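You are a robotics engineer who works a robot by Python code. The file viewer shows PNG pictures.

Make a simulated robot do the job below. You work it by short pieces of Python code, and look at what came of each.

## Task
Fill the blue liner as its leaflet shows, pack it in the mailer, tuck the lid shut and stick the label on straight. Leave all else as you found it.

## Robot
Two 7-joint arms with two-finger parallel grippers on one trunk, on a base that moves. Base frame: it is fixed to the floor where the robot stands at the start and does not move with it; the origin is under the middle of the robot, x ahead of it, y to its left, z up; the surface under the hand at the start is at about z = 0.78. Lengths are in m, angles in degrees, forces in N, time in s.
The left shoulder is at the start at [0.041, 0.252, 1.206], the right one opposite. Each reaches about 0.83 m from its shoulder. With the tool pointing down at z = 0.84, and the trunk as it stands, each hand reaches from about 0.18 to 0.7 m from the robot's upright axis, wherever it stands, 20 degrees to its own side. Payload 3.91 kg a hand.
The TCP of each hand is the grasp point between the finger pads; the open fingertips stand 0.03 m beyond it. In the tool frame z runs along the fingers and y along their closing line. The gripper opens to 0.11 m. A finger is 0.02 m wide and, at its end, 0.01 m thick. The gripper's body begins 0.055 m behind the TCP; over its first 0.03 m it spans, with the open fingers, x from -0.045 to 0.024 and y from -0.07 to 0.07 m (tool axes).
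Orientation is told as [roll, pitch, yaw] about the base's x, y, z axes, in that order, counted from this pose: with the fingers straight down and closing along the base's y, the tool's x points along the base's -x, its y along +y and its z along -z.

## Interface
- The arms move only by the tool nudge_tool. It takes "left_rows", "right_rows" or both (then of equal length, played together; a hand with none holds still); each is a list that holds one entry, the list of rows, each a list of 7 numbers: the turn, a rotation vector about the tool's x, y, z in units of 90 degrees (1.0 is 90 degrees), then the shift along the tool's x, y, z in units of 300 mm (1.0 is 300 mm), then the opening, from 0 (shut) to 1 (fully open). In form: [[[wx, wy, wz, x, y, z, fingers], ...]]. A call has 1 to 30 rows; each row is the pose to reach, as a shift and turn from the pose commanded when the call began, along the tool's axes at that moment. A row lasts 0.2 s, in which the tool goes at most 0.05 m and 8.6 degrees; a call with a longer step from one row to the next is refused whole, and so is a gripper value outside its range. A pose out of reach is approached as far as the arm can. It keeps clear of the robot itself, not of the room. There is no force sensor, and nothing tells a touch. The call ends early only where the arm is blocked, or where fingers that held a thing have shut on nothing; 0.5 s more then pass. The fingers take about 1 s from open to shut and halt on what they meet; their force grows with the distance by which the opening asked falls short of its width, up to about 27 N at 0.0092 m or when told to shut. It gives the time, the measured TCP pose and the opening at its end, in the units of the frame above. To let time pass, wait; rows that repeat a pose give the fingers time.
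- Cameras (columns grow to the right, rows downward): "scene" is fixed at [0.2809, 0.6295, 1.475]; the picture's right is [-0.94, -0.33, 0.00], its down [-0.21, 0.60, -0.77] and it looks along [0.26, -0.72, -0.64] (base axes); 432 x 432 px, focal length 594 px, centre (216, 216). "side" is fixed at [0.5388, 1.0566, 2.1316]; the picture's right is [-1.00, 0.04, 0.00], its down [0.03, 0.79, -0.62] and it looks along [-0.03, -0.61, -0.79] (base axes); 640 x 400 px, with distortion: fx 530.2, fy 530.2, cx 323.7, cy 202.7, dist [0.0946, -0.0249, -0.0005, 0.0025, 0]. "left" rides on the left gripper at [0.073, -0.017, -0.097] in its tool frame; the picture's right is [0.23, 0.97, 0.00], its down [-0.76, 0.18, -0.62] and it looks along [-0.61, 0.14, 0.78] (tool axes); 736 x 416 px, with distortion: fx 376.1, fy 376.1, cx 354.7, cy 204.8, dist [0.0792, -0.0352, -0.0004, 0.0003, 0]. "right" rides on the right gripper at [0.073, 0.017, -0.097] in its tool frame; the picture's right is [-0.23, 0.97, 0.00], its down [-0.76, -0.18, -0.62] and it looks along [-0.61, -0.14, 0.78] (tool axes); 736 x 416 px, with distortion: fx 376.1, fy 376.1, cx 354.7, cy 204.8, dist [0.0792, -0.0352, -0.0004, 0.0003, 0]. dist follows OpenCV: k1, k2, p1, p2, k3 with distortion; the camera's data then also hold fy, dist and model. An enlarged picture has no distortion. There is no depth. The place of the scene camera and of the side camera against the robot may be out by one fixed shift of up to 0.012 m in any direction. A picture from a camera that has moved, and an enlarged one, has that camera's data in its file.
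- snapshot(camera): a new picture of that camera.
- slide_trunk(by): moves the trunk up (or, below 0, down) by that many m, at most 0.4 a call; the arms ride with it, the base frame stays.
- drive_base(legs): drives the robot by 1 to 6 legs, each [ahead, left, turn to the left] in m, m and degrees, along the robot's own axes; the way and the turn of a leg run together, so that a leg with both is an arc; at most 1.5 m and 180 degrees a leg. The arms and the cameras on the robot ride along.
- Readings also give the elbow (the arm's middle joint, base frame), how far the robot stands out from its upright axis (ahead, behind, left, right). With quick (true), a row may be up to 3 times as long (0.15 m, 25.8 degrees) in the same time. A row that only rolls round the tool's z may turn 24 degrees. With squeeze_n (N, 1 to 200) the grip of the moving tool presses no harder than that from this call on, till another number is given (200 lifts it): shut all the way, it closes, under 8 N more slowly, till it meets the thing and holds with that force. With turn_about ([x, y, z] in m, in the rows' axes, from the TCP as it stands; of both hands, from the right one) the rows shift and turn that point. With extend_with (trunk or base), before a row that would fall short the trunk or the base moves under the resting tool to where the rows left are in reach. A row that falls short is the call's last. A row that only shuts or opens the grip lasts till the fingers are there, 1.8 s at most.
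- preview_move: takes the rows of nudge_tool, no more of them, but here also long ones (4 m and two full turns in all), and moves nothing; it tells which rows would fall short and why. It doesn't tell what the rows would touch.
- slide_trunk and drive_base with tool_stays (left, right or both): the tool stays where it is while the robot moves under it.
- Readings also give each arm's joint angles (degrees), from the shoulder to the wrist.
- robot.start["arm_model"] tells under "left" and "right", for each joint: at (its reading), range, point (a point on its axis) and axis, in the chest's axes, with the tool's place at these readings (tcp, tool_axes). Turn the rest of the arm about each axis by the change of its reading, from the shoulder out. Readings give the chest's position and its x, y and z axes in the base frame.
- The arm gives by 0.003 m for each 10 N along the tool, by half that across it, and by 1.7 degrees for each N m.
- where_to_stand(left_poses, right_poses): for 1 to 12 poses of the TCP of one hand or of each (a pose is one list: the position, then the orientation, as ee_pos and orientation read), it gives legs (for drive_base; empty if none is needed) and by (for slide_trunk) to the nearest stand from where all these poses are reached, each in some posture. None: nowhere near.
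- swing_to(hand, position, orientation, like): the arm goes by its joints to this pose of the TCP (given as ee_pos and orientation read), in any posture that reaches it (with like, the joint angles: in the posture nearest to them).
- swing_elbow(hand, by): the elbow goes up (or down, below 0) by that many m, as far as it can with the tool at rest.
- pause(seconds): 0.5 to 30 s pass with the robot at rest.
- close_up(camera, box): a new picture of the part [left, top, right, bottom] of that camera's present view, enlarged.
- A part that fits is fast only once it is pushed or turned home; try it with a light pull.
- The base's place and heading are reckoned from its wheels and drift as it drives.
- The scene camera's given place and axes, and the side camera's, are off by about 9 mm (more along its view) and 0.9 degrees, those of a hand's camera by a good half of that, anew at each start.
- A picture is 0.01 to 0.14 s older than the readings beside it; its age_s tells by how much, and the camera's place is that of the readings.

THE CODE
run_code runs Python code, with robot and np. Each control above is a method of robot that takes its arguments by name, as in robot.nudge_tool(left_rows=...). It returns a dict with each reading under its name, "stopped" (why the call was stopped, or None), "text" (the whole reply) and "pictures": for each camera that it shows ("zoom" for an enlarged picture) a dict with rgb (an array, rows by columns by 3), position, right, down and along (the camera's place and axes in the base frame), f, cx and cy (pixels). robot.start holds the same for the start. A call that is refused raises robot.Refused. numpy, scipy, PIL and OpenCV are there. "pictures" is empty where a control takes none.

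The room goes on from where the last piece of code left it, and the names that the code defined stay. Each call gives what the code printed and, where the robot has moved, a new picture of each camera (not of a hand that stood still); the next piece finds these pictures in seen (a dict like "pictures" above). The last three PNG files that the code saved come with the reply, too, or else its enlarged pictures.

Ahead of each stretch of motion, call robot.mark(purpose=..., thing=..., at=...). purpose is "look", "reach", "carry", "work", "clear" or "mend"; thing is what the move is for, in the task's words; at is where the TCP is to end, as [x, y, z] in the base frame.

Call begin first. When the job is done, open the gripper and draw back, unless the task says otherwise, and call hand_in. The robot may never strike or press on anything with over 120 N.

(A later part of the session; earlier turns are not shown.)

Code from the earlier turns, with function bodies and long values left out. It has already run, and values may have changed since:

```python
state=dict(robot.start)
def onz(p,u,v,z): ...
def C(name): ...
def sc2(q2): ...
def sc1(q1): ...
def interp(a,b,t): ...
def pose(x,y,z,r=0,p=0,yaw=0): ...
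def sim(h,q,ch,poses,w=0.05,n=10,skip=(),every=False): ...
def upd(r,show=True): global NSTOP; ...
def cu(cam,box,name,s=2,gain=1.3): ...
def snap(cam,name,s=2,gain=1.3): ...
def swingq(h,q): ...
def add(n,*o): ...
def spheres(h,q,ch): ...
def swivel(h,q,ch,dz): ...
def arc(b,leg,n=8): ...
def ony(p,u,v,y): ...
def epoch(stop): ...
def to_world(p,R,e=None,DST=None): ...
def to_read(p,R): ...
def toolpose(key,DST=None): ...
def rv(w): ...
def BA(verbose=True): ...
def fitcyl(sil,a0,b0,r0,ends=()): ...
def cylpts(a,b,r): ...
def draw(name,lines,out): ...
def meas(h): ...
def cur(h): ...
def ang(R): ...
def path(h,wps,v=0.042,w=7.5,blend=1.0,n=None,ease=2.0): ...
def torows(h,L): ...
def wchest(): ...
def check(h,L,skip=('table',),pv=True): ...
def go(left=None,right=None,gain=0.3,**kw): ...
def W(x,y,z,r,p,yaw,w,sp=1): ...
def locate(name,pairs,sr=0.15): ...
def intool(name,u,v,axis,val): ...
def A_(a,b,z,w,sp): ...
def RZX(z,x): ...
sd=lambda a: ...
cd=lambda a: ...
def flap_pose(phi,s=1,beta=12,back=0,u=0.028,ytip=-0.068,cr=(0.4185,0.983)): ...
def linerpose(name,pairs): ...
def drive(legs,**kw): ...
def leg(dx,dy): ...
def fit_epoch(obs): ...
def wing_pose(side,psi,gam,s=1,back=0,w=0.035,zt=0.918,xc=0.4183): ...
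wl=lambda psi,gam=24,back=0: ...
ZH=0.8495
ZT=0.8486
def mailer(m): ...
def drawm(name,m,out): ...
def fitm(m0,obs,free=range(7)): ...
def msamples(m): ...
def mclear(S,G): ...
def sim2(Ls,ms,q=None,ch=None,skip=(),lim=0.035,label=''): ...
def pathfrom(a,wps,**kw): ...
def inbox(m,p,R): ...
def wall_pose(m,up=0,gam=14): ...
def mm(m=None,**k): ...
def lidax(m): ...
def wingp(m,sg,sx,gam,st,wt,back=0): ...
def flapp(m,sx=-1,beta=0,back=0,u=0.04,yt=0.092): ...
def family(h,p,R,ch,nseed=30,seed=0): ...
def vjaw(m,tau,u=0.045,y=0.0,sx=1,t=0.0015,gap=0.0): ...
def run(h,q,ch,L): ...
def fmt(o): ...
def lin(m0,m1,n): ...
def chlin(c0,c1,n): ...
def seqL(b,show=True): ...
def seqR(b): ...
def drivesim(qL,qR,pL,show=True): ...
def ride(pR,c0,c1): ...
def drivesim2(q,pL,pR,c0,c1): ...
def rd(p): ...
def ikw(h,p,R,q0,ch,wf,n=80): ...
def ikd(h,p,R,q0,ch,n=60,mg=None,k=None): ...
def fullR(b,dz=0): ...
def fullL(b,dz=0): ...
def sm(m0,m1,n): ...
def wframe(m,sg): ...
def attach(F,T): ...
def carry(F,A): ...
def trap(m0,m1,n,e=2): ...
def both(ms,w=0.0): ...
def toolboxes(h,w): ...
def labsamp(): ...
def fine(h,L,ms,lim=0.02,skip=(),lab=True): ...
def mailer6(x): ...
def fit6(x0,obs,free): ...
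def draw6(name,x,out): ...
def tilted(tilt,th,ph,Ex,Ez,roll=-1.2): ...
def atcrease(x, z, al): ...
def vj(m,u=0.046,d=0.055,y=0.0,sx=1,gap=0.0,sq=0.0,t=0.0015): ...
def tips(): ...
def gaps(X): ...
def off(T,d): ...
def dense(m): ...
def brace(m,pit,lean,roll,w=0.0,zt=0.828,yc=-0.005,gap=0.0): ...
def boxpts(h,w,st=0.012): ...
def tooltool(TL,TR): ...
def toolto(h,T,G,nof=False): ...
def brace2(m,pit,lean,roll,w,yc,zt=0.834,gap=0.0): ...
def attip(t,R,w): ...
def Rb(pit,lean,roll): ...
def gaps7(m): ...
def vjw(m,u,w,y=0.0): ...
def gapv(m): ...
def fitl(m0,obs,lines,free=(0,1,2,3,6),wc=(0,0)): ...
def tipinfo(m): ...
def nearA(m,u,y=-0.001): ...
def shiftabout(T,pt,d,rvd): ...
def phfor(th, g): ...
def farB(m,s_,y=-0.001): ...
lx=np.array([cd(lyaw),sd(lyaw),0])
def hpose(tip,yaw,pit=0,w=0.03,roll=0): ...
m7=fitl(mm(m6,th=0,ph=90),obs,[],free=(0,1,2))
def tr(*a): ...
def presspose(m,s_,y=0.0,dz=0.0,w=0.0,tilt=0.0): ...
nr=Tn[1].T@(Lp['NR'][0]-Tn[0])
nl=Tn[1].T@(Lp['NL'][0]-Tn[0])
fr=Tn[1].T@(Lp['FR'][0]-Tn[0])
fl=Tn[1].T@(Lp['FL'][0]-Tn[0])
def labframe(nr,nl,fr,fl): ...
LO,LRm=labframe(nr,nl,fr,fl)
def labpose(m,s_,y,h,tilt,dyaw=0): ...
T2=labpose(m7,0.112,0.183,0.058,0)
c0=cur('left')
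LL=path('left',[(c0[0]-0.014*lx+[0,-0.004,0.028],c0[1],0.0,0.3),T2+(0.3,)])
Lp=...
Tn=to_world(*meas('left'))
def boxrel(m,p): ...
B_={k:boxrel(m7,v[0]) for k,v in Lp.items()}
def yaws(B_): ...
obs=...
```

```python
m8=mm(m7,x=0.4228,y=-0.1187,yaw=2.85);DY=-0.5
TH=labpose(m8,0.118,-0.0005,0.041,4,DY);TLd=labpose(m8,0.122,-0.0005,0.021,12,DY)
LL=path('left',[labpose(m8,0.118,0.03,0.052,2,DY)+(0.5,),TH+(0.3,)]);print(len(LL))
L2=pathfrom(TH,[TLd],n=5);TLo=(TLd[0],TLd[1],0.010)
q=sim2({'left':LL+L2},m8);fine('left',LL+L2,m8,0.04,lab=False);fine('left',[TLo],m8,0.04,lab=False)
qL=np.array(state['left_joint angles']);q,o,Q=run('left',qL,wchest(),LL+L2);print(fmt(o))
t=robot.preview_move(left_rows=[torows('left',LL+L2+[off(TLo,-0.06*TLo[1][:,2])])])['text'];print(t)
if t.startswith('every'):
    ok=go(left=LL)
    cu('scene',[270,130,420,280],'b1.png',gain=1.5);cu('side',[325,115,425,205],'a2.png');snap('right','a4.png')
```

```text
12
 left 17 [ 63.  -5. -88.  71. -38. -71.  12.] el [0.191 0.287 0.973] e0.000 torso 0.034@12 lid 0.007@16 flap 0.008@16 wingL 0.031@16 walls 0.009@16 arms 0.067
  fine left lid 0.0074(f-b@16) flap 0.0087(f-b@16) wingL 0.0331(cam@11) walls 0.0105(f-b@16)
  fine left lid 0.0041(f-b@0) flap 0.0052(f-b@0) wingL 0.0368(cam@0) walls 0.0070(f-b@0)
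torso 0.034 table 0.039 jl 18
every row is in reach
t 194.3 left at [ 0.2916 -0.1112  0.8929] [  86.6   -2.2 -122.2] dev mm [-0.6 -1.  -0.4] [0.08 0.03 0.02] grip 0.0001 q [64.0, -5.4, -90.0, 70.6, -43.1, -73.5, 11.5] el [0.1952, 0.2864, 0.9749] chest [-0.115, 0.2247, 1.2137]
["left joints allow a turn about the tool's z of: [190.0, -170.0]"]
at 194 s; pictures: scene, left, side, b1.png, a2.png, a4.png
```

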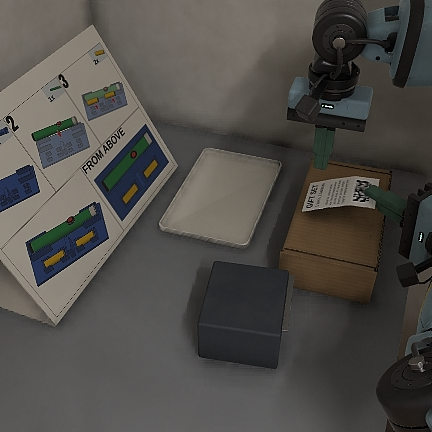

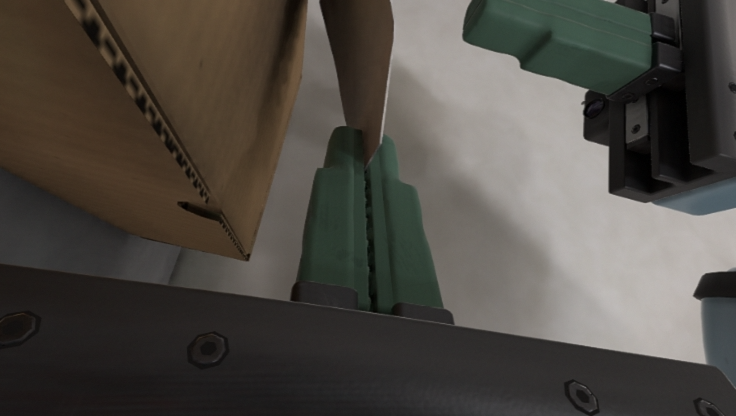

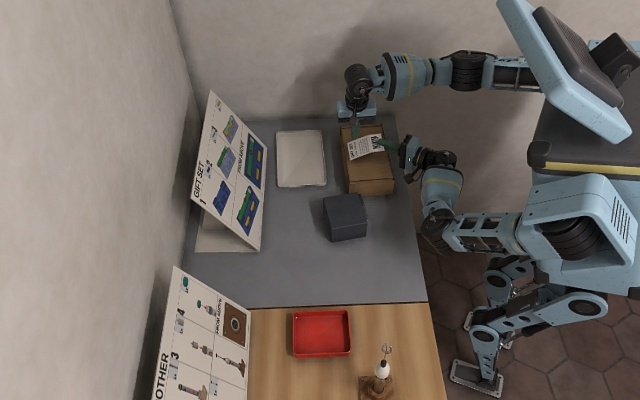

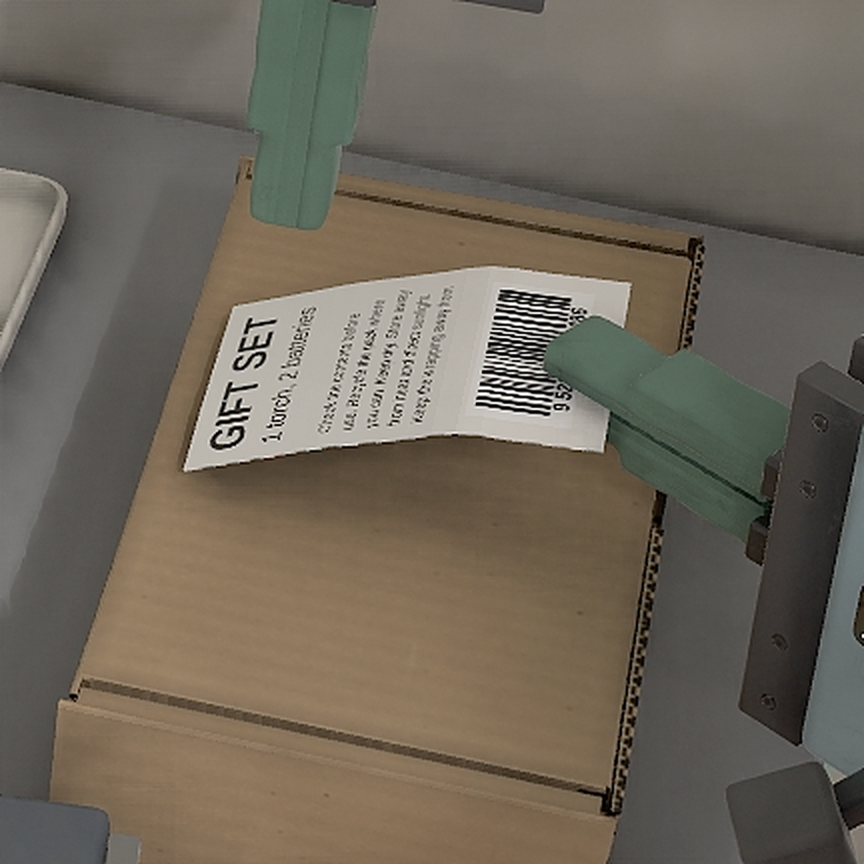

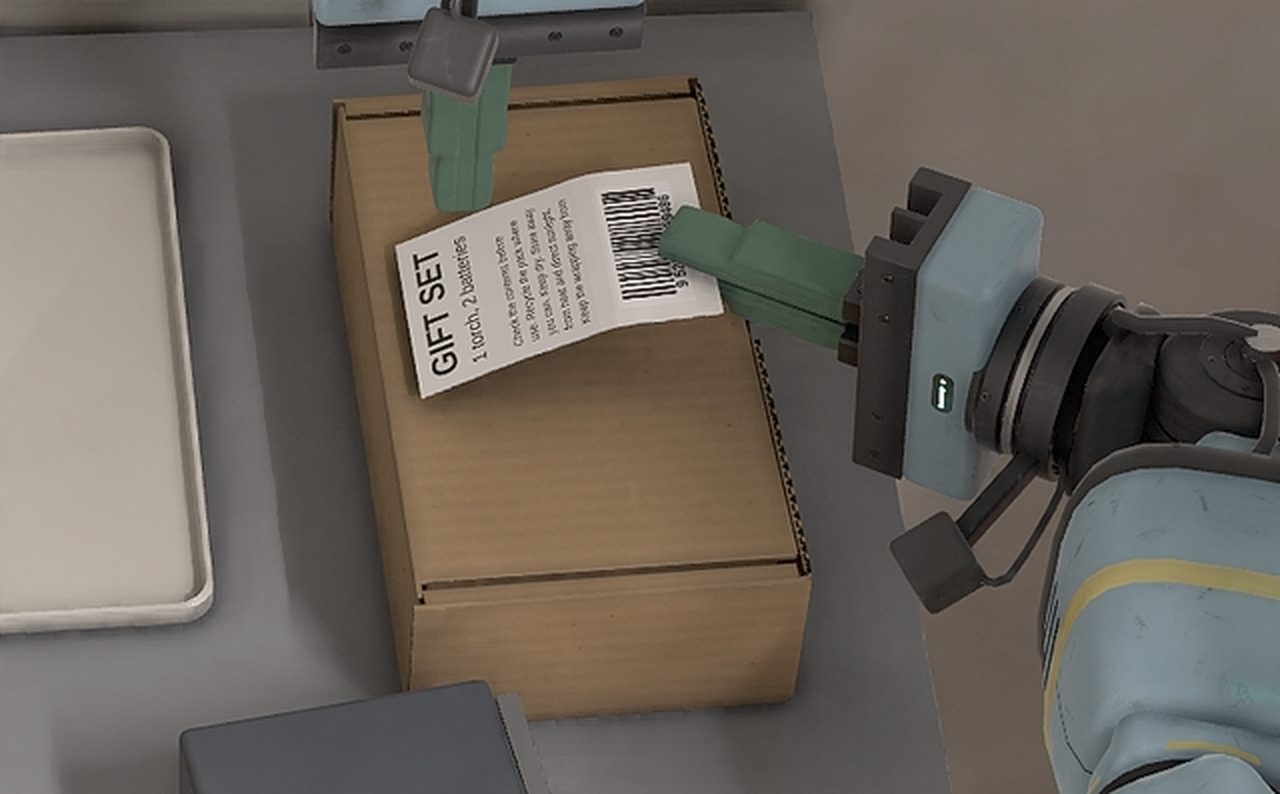

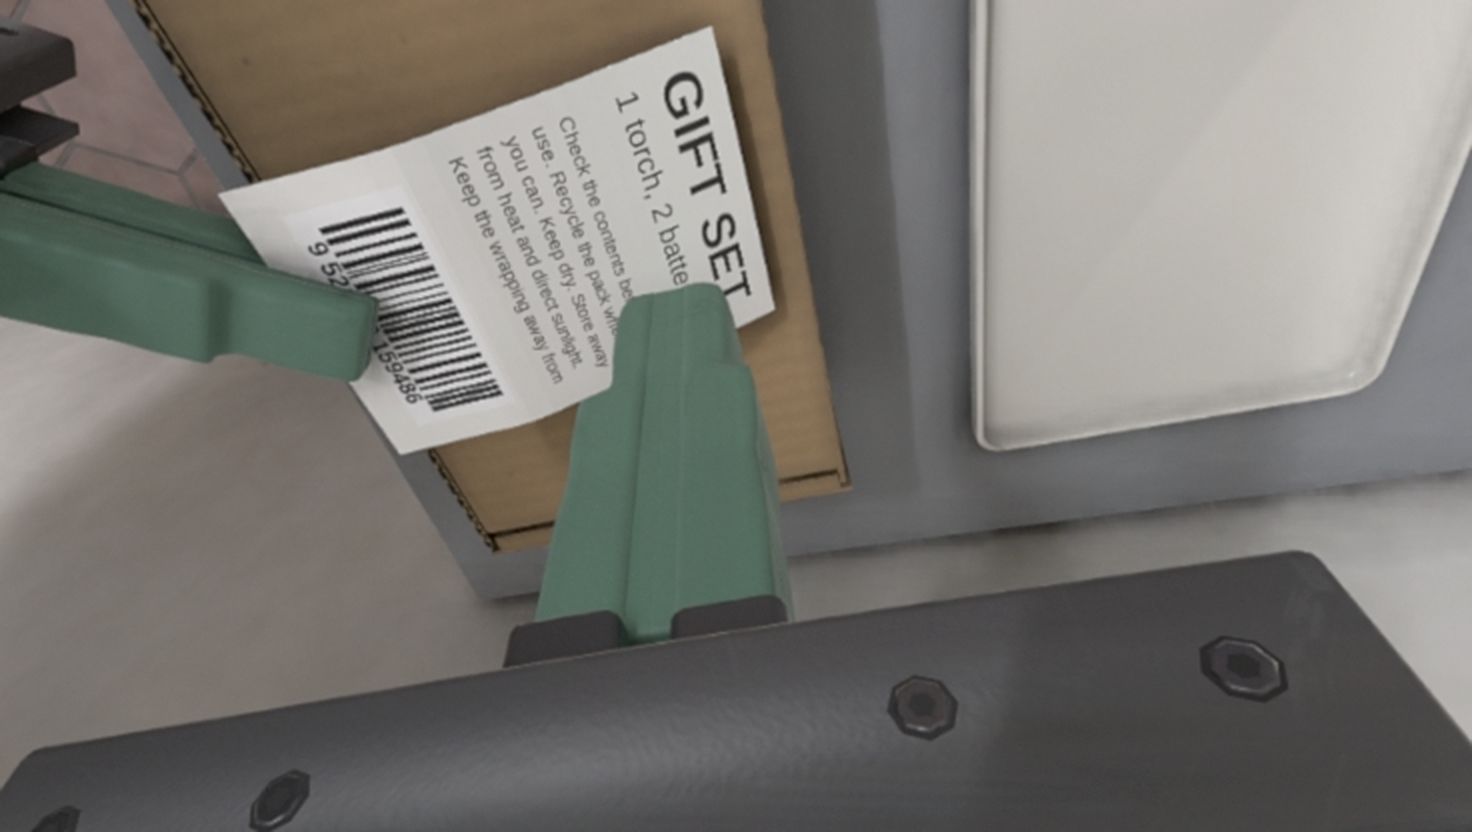

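```python
Lp=dict(NR=tr(('b1',631,283),('a2',689,163),('a4',400,454)),NL=tr(('b1',604,453),('a2',723,314),('a4',218,194)),FR=tr(('b1',233,307),('a2',395,246),('a4',775,310)),FL=tr(('b1',183,471),('a2',421,398),('a4',712,27)))
B_={k:boxrel(m8,v[0]) for k,v in Lp.items()}
for k,v in Lp.items():print(k,v[1],B_[k])
yaws(B_)
for n,pts in (('a4',[(759,0),(851,486),(131,0),(494,553)]),('a2',[(333,101),(414,606),(811,575),(696,76)]),('b1',[(241,157),(58,701),(623,817),(705,237)])):
    X=np.array([boxrel(m8,onz(C(n),u,v,ZT)) for u,v in pts]);print(n,X[:,:2].round(4).tolist())
for n,pts in (('a4',[(775,310),(712,27),(400,454),(218,194)]),('a2',[(395,246),(421,398),(689,163),(723,314)]),('b1',[(233,307),(183,471),(631,283),(604,453)])):
    zf=(Lp['FR'][0][2]+Lp['FL'][0][2])/2;zn=(Lp['NR'][0][2]+Lp['NL'][0][2])/2
    yaws({k:boxrel(m8,onz(C(n),u,v,z)) for k,(u,v),z in zip(('FR','FL','NR','NL'),pts,(zf,zf,zn,zn))})
```

```text
NR [0.0005 0.0003 0.0007] [-0.1192 -0.0396  0.0395]
NL [0.0004 0.0006 0.0009] [-0.1199  0.0358  0.0394]
FR [0.0005 0.0002 0.0006] [-0.0121 -0.0414  0.0043]
FL [0.0004 0.0004 0.0008] [-0.0125  0.0356  0.005 ]
yaw: right -0.92 left -0.09 near 0.48 far 0.36
a4 [[-0.0017, 0.0369], [0.0005, -0.1255], [-0.1411, 0.0692], [-0.1399, -0.127]]
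a2 [[0.0018, -0.1261], [0.0011, 0.1259], [-0.14, 0.1248], [-0.1388, -0.1266]]
b1 [[0.0009, -0.1251], [0.0018, 0.126], [-0.141, 0.1242], [-0.1398, -0.1259]]
yaw: right -0.45 left 0.11 near 0.62 far 0.49
yaw: right -0.80 left -0.59 near 0.25 far 0.32
yaw: right -0.93 left -0.56 near 0.50 far 0.32
at 194 s; pictures: none, as the robot has not moved
```

```python
DY=-0.25
TA=labpose(m8,0.1162,0.001,0.038,4,DY);TLd=labpose(m8,0.1215,0.001,0.0215,12,DY)
LL=path('left',[TA+(0.1,),TLd+(0.3,)],blend=0.6,n=6)
TK=presspose(m8,0.030,0,-0.003)
LR=path('right',[presspose(m8,0.030,0,0.016)+(0.25,),TK+(0.12,)]);LR+=[LR[-1]]
print([round(boxrel(m8,T[0])[2]-0.03,3) for T in LR]);qR=np.array(state['right_joint angles']);q,o,Q=run('right',qR,wchest(),LR)
sim2({'left':LL,'right':LR},m8);print(tooltool(TLd,TK))
if o['wall']>0.02:
    robot.mark(purpose='work',thing='label',at=rd(TK))
    ok=go(left=LL,right=LR,gain=0)
    cu('scene',[270,130,420,280],'b1.png',gain=1.5);snap('left','a3.png');snap('right','a4.png')
```

```text
[np.float64(0.072), np.float64(0.065), np.float64(0.055), np.float64(0.045), np.float64(0.035), np.float64(0.026), np.float64(0.017), np.float64(0.011), np.float64(0.006), np.float64(0.002), np.float64(-0.002), np.float64(-0.003), np.float64(-0.003)]
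 left 6 [ 63.  -5. -88.  72. -38. -72.  12.] el [0.192 0.288 0.972] e0.000 torso 0.034@0 lid 0.008@12 flap 0.008@12 wingL 0.031@1 walls 0.010@12 arms 0.050
 right 13 [  91.   -0.  -74.   33. -113.   84.  -87.] el [ 0.088 -0.124  1.114] e0.000 lid -0.002@11 walls 0.017@11 arms 0.050
(np.float64(0.04750143062701733), 'f+b')
t 196.9 left at [ 0.2884 -0.1081  0.8751] [  80.5   -6.8 -121.8] dev mm [-0.4  0.9 -0.4] [-0.23 -0.31 -0.28] grip 0.0001 q [62.2, -4.9, -87.3, 71.7, -38.6, -71.2, 12.1] el [0.1909, 0.2909, 0.9708] chest [-0.1162, 0.227, 1.213]
t 196.9 right at [ 0.3929 -0.121   0.8813] [  0.    0.  -87.1] dev mm [ 0.1 -0.9  3.3] [ 0.04 -0.04  0.04] grip 0.0 q [91.2, -0.1, -74.3, 33.0, -112.3, 83.7, -87.2] el [0.0883, -0.124, 1.1148] chest [-0.1162, 0.227, 1.213]
["left joints allow a turn about the tool's z of: [190.0, -140.0]", "right joints allow a turn about the tool's z of: [260.0, -80.0]"]
at 197 s; pictures: scene, right, left, side, b1.png, a3.png, a4.png
```

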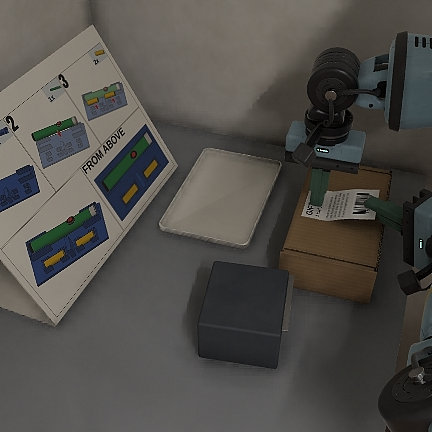

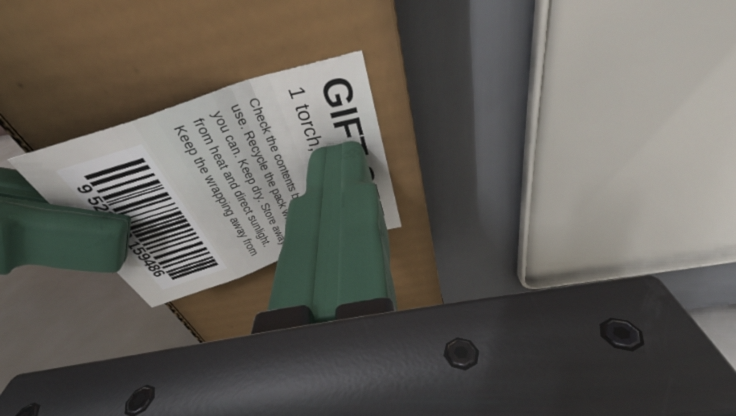

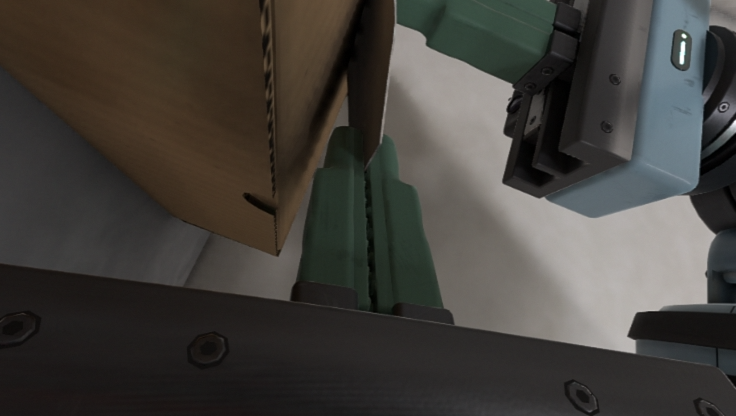

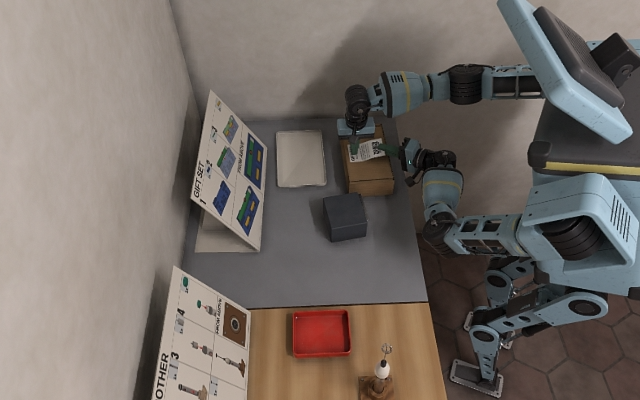

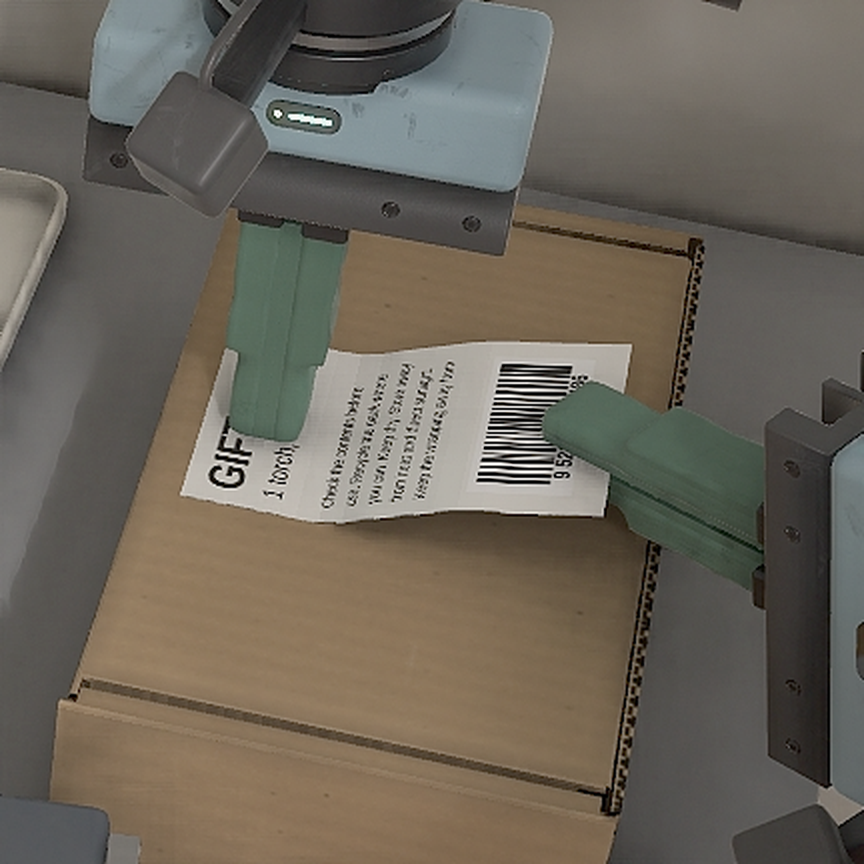

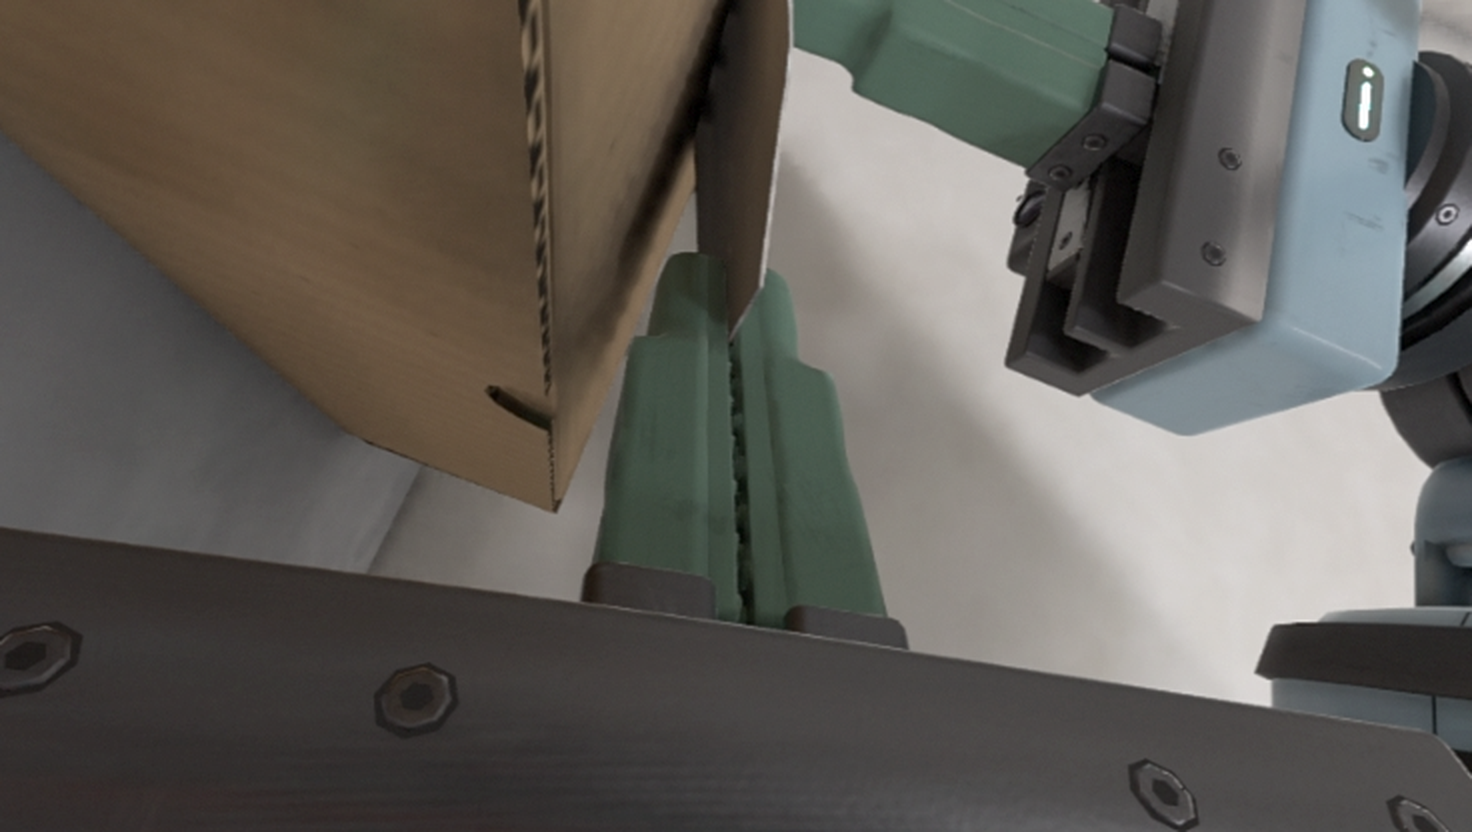

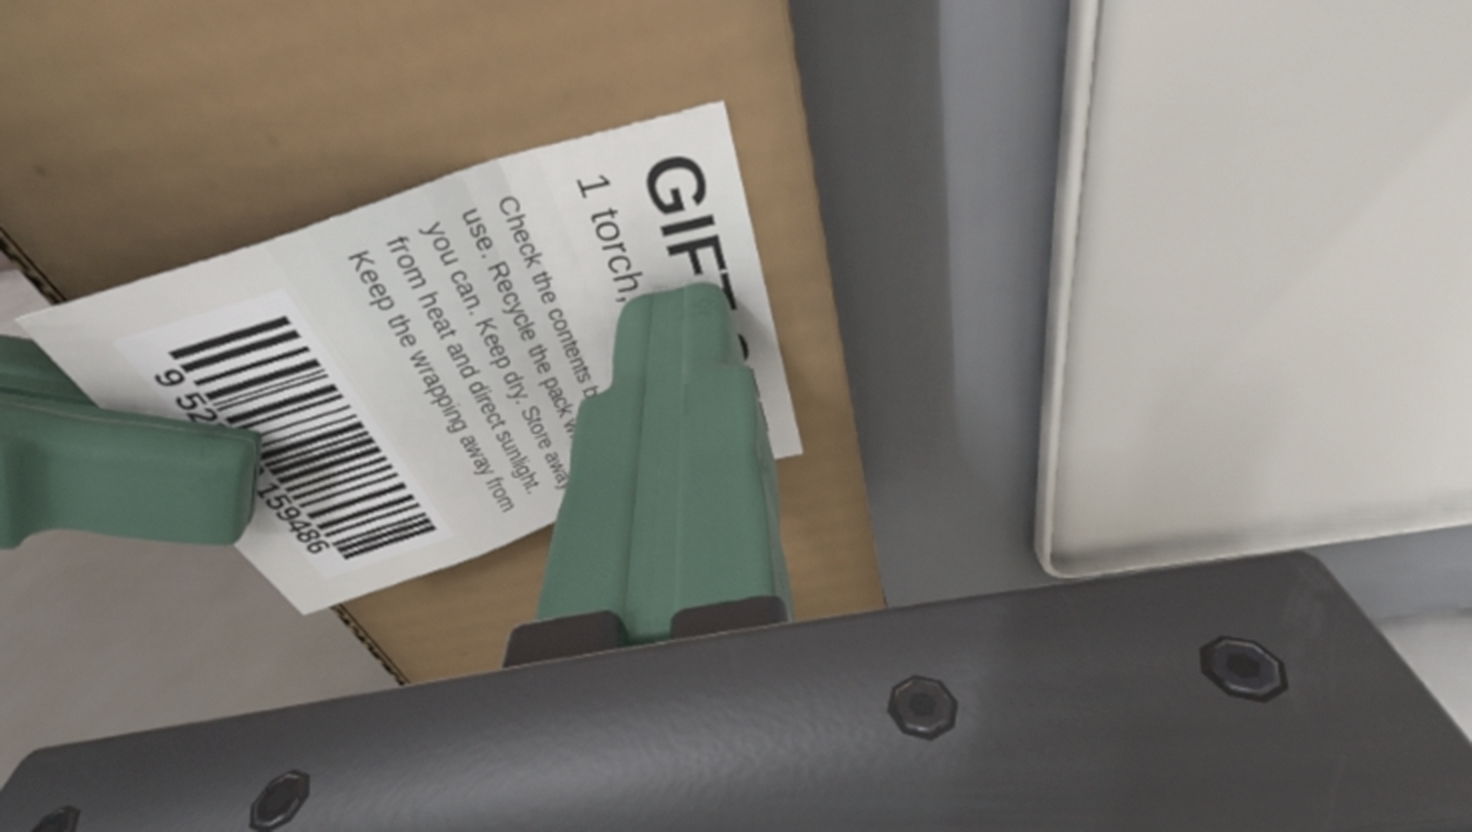

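```python
zl=ZH+0.0022
a=[boxrel(m8,onz(C('a4'),u,v,zl)) for u,v in((723,100),(802,452),(540,147))];b=[boxrel(m8,onz(C('a4'),u,v,ZH+0.001)) for u,v in((789,0),(886,600))]
print(np.round(a,4),np.round(b,4),'far edge vs hinge',np.degrees(np.arctan2(*(a[0]-a[1])[1::-1])-np.arctan2(*(b[0]-b[1])[1::-1])))
c0=cur('left');zt=c0[1][:,2].copy();zt[2]=0;zt/=np.linalg.norm(zt);bx=np.array([cd(m8[2]),sd(m8[2]),0])
O1=(c0[0]+[0,0,0.001],c0[1],0.009);O2=(O1[0]-0.014*zt-0.014*bx+[0,0,0.001],c0[1],0.009,0.2);O3=(O1[0]-0.035*zt-0.016*bx+[0,0.004,0.006],c0[1],0.009,0.4)
O4=hpose([0.262,0.09,0.93],-32,14,0.06)
LL=[(c0[0],c0[1],0.009),O1,O1]+pathfrom(O1,[O2,O3,O4+(0.8,)],blend=0.7)
sim2({'left':LL},m8);fine('left',LL,m8,0.04,lab=False);print([round(T[2],3) for T in LL])
t=robot.preview_move(left_rows=[torows('left',LL)])['text'];print(t)
qL=np.array(state['left_joint angles']);q,o,Q=run('left',qL,wchest(),LL)
if t.startswith('every') and o['torso']>0.01:
    robot.mark(purpose='clear',thing='label',at=rd(O4))
    ok=go(left=LL)
    cu('scene',[270,130,420,280],'b1.png',gain=1.5);snap('left','a3.png');snap('right','a4.png')
```

```text
[[-0.0126  0.0389  0.0007]
 [-0.0124 -0.0362  0.0007]
 [-0.0427  0.0388  0.0007]] [[-0.0004  0.0495 -0.0005]
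 [ 0.0003 -0.0933 -0.0005]] far edge vs hinge -0.09808252778594351
 left 16 [ 57.  27. -92. 128. -38. -94.  -7.] el [0.239 0.468 0.964] e0.000 torso 0.034@0 lid 0.003@0 flap 0.004@0 wingL 0.032@0 walls 0.005@0 arms 0.047
  fine left lid 0.0052(f-b@0) flap 0.0063(f-b@0) wingL 0.0366(f-@10) walls 0.0078(f-b@4)
[0.009, 0.009, 0.009, np.float64(0.009), np.float64(0.009), np.float64(0.009), np.float64(0.009), np.float64(0.009), np.float64(0.011), np.float64(0.019), np.float64(0.027), np.float64(0.035), np.float64(0.043), np.float64(0.052), np.float64(0.058), np.float64(0.06)]
every row is in reach
t 201.0 left at [0.2362 0.1069 0.9366] [  76.2   -0.2 -122.1] dev mm [-1.2  1.4 -0.7] [-0.32 -0.09 -0.09] grip 0.0606 q [58.0, 26.9, -92.6, 127.9, -37.8, -94.4, -6.0] el [0.2472, 0.4678, 0.9669] chest [-0.1164, 0.2272, 1.2135]
["left joints allow a turn about the tool's z of: [230.0, -220.0]"]
at 201 s; pictures: scene, left, side, b1.png, a3.png, a4.png
```

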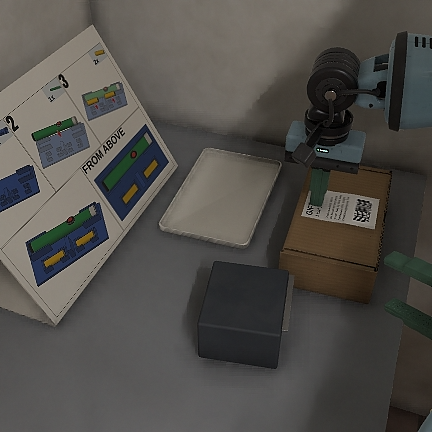

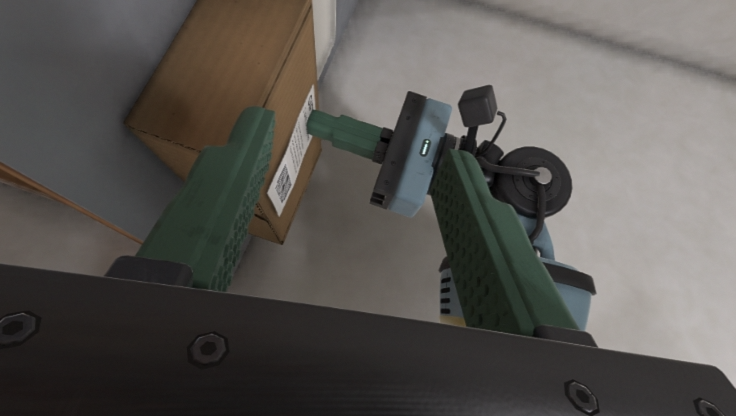

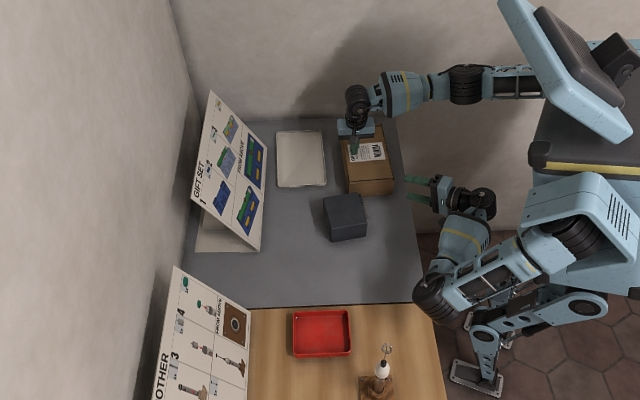

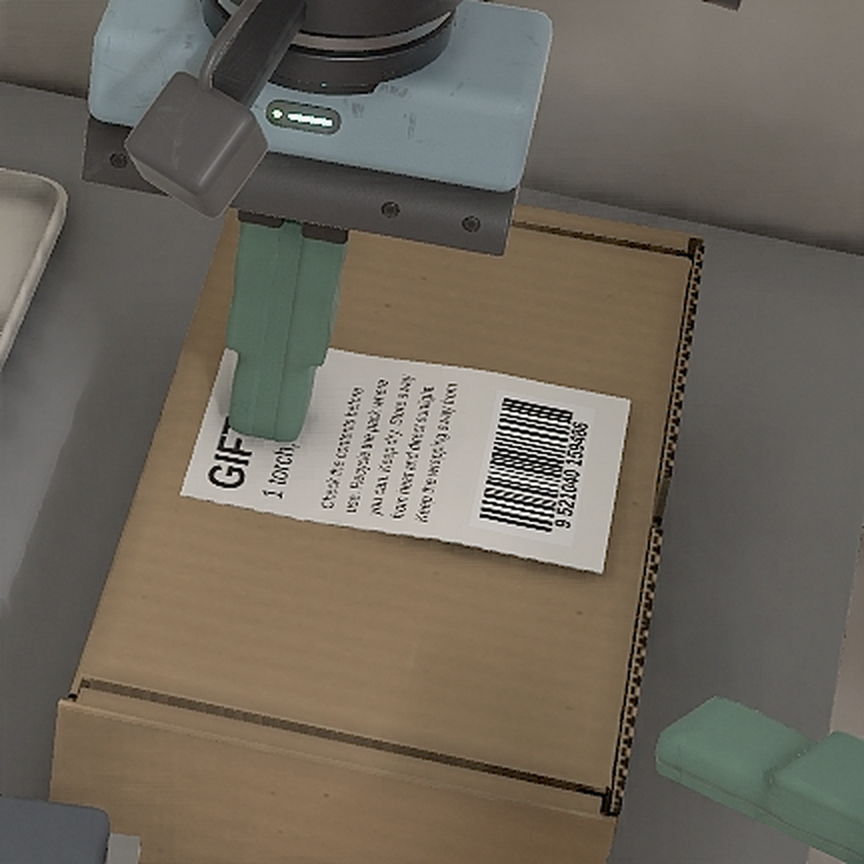

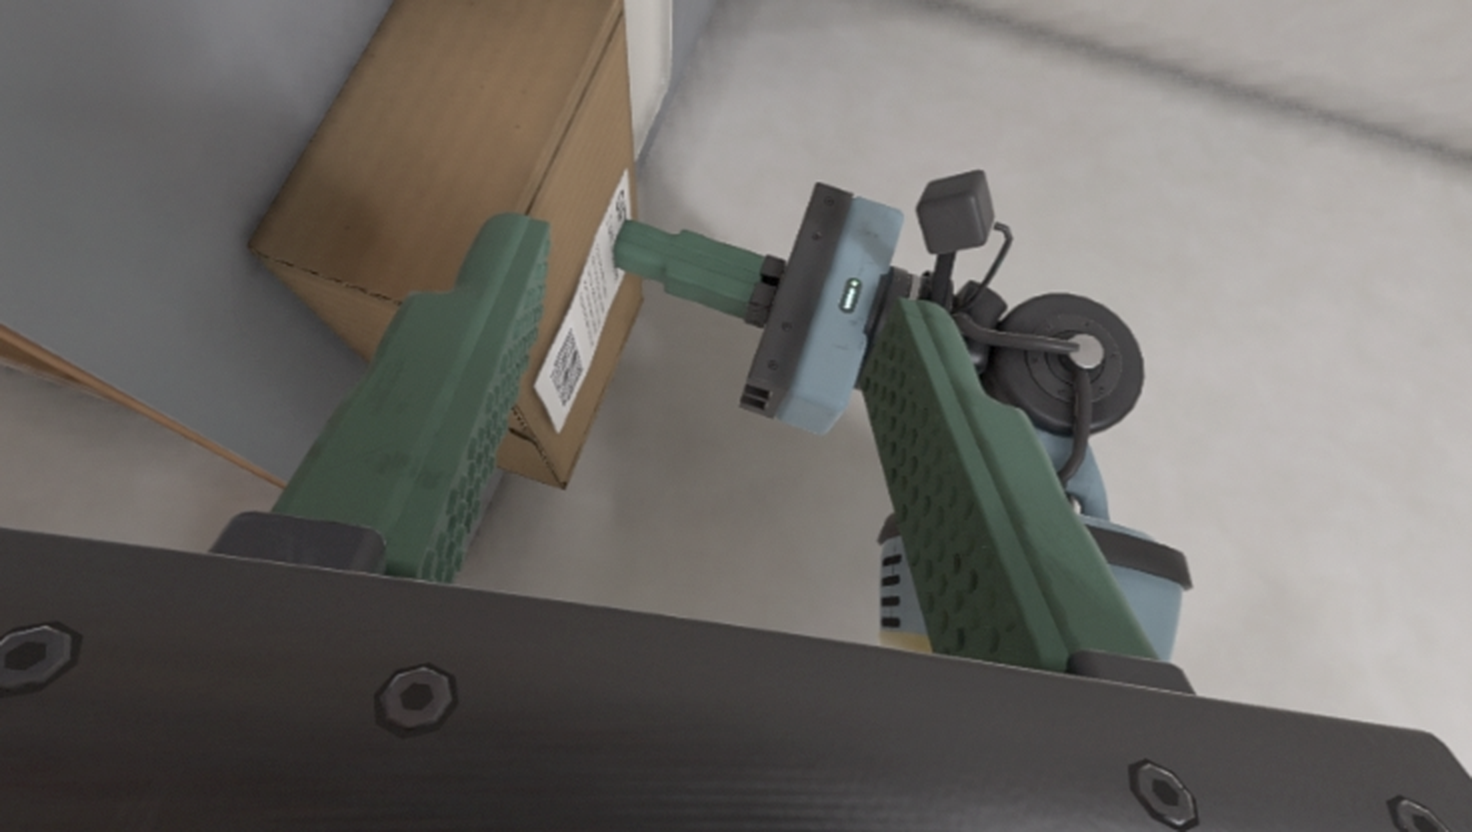

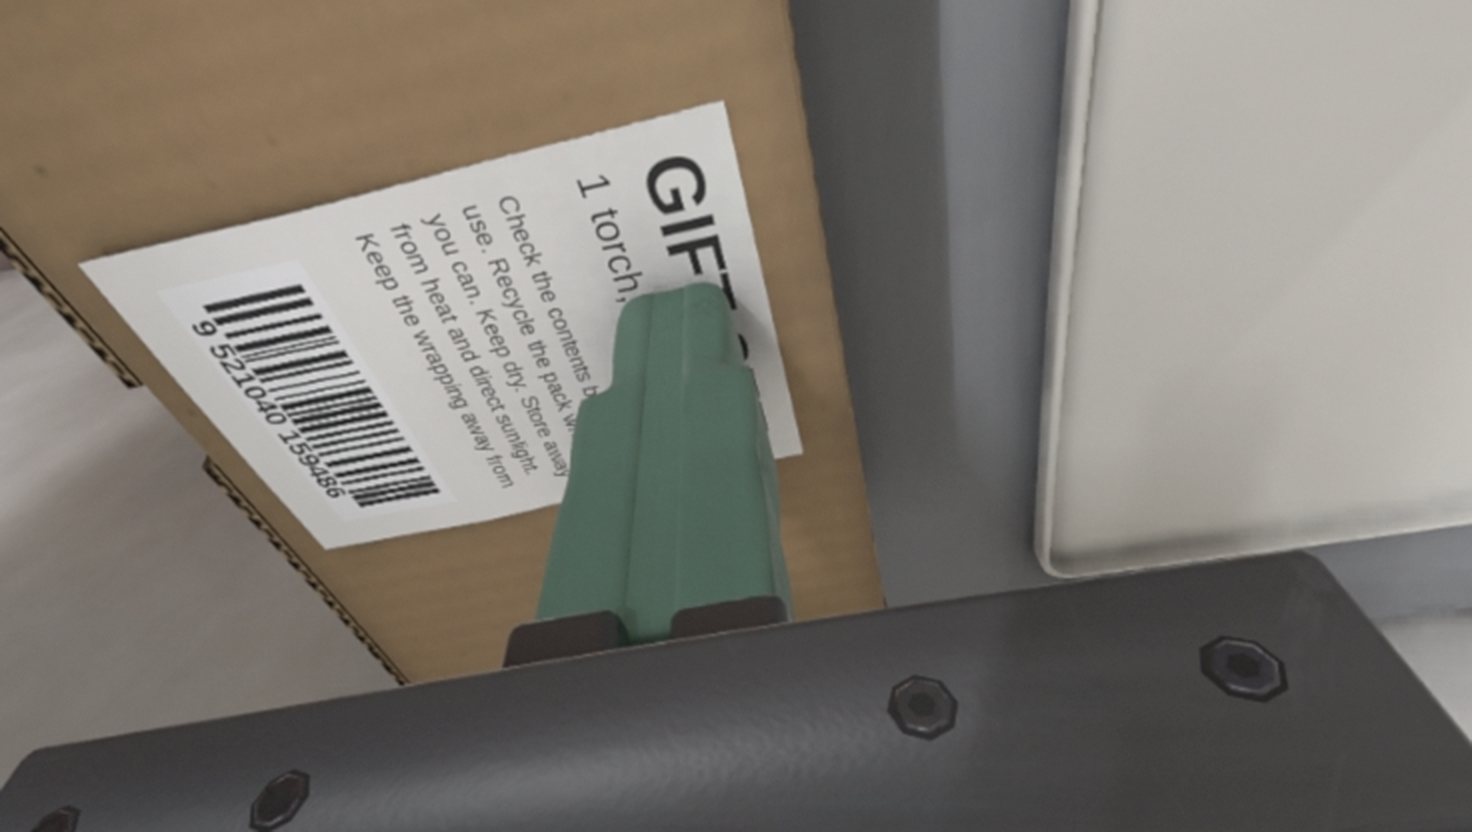

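```python
def dab(prev,nxt,dz=-0.0038,up=0.009,n=6,dwell=2):
    (s0,y0,w0_,d0),(s1,y1,w1)=prev,nxt;L=[]
    for i in range(1,n+1):
        t=i/n;u=np.clip((t-0.17)/0.6,0,1);u=u*u*(3-2*u);h=d0+(dz-d0)*t+(up-dz)*np.sin(np.pi*t)**1.2
        L.append(presspose(m8,s0+(s1-s0)*u,y0+(y1-y0)*u,h,w0_+(w1-w0_)*u))
    return L+[L[-1]]*dwell
LR=dab((0.030,0,0,-0.003),(0.0695,0.0015,0))+dab((0.0695,0.0015,0,-0.0038),(0.109,0.0015,0))
LR2=dab((0.109,0.0015,0,-0.0038),(0.0695,0.0255,0.076),dz=-0.005,up=0.013,n=9)+dab((0.0695,0.0255,0.076,-0.005),(0.0695,-0.022,0.076),dz=-0.005)
print([round(boxrel(m8,T[0])[2]-0.03,4) for T in LR+LR2])
qR=np.array(state['right_joint angles']);q,o,Q=run('right',qR,wchest(),LR+LR2);sim2({'right':LR+LR2},m8)
if o['wall']>0.02:
    robot.mark(purpose='work',thing='label',at=rd(LR[-1]))
    ok=go(right=LR,gain=0)
    cu('scene',[270,130,420,280],'b1.png',gain=1.5);cu('left',[230,70,350,250],'a3.png');snap('right','a4.png')
```

```text
[np.float64(0.0024), np.float64(0.0075), np.float64(0.0094), np.float64(0.0072), np.float64(0.0019), np.float64(-0.0038), np.float64(-0.0038), np.float64(-0.0038), np.float64(0.0018), np.float64(0.007), np.float64(0.009), np.float64(0.007), np.float64(0.0018), np.float64(-0.0038), np.float64(-0.0038), np.float64(-0.0038), np.float64(0.001), np.float64(0.0065), np.float64(0.0109), np.float64(0.0133), np.float64(0.0132), np.float64(0.0105), np.float64(0.0059), np.float64(0.0001), np.float64(-0.005), np.float64(-0.005), np.float64(-0.005), np.float64(0.0011), np.float64(0.0068), np.float64(0.009), np.float64(0.0068), np.float64(0.0011), np.float64(-0.005), np.float64(-0.005), np.float64(-0.005)]
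 right 35 [  88.   12.  -75.   52. -113.   86.  -81.] el [ 0.05  -0.182  1.098] e0.000 lid -0.005@32 flap 0.012@13 walls 0.016@13 arms 0.116
t 204.3 right at [ 0.3141 -0.1236  0.8814] [  0.3   0.1 -87.1] dev mm [ 0.3 -0.9  4.2] [ 0.12 -0.34  0.07] grip 0.0 q [84.5, 19.3, -73.5, 71.1, -113.9, 89.6, -70.7] el [0.019, -0.217, 1.0825] chest [-0.1162, 0.2272, 1.2134]
["right joints allow a turn about the tool's z of: [260.0, -100.0]"]
at 204 s; pictures: scene, right, side, b1.png, a3.png, a4.png
```

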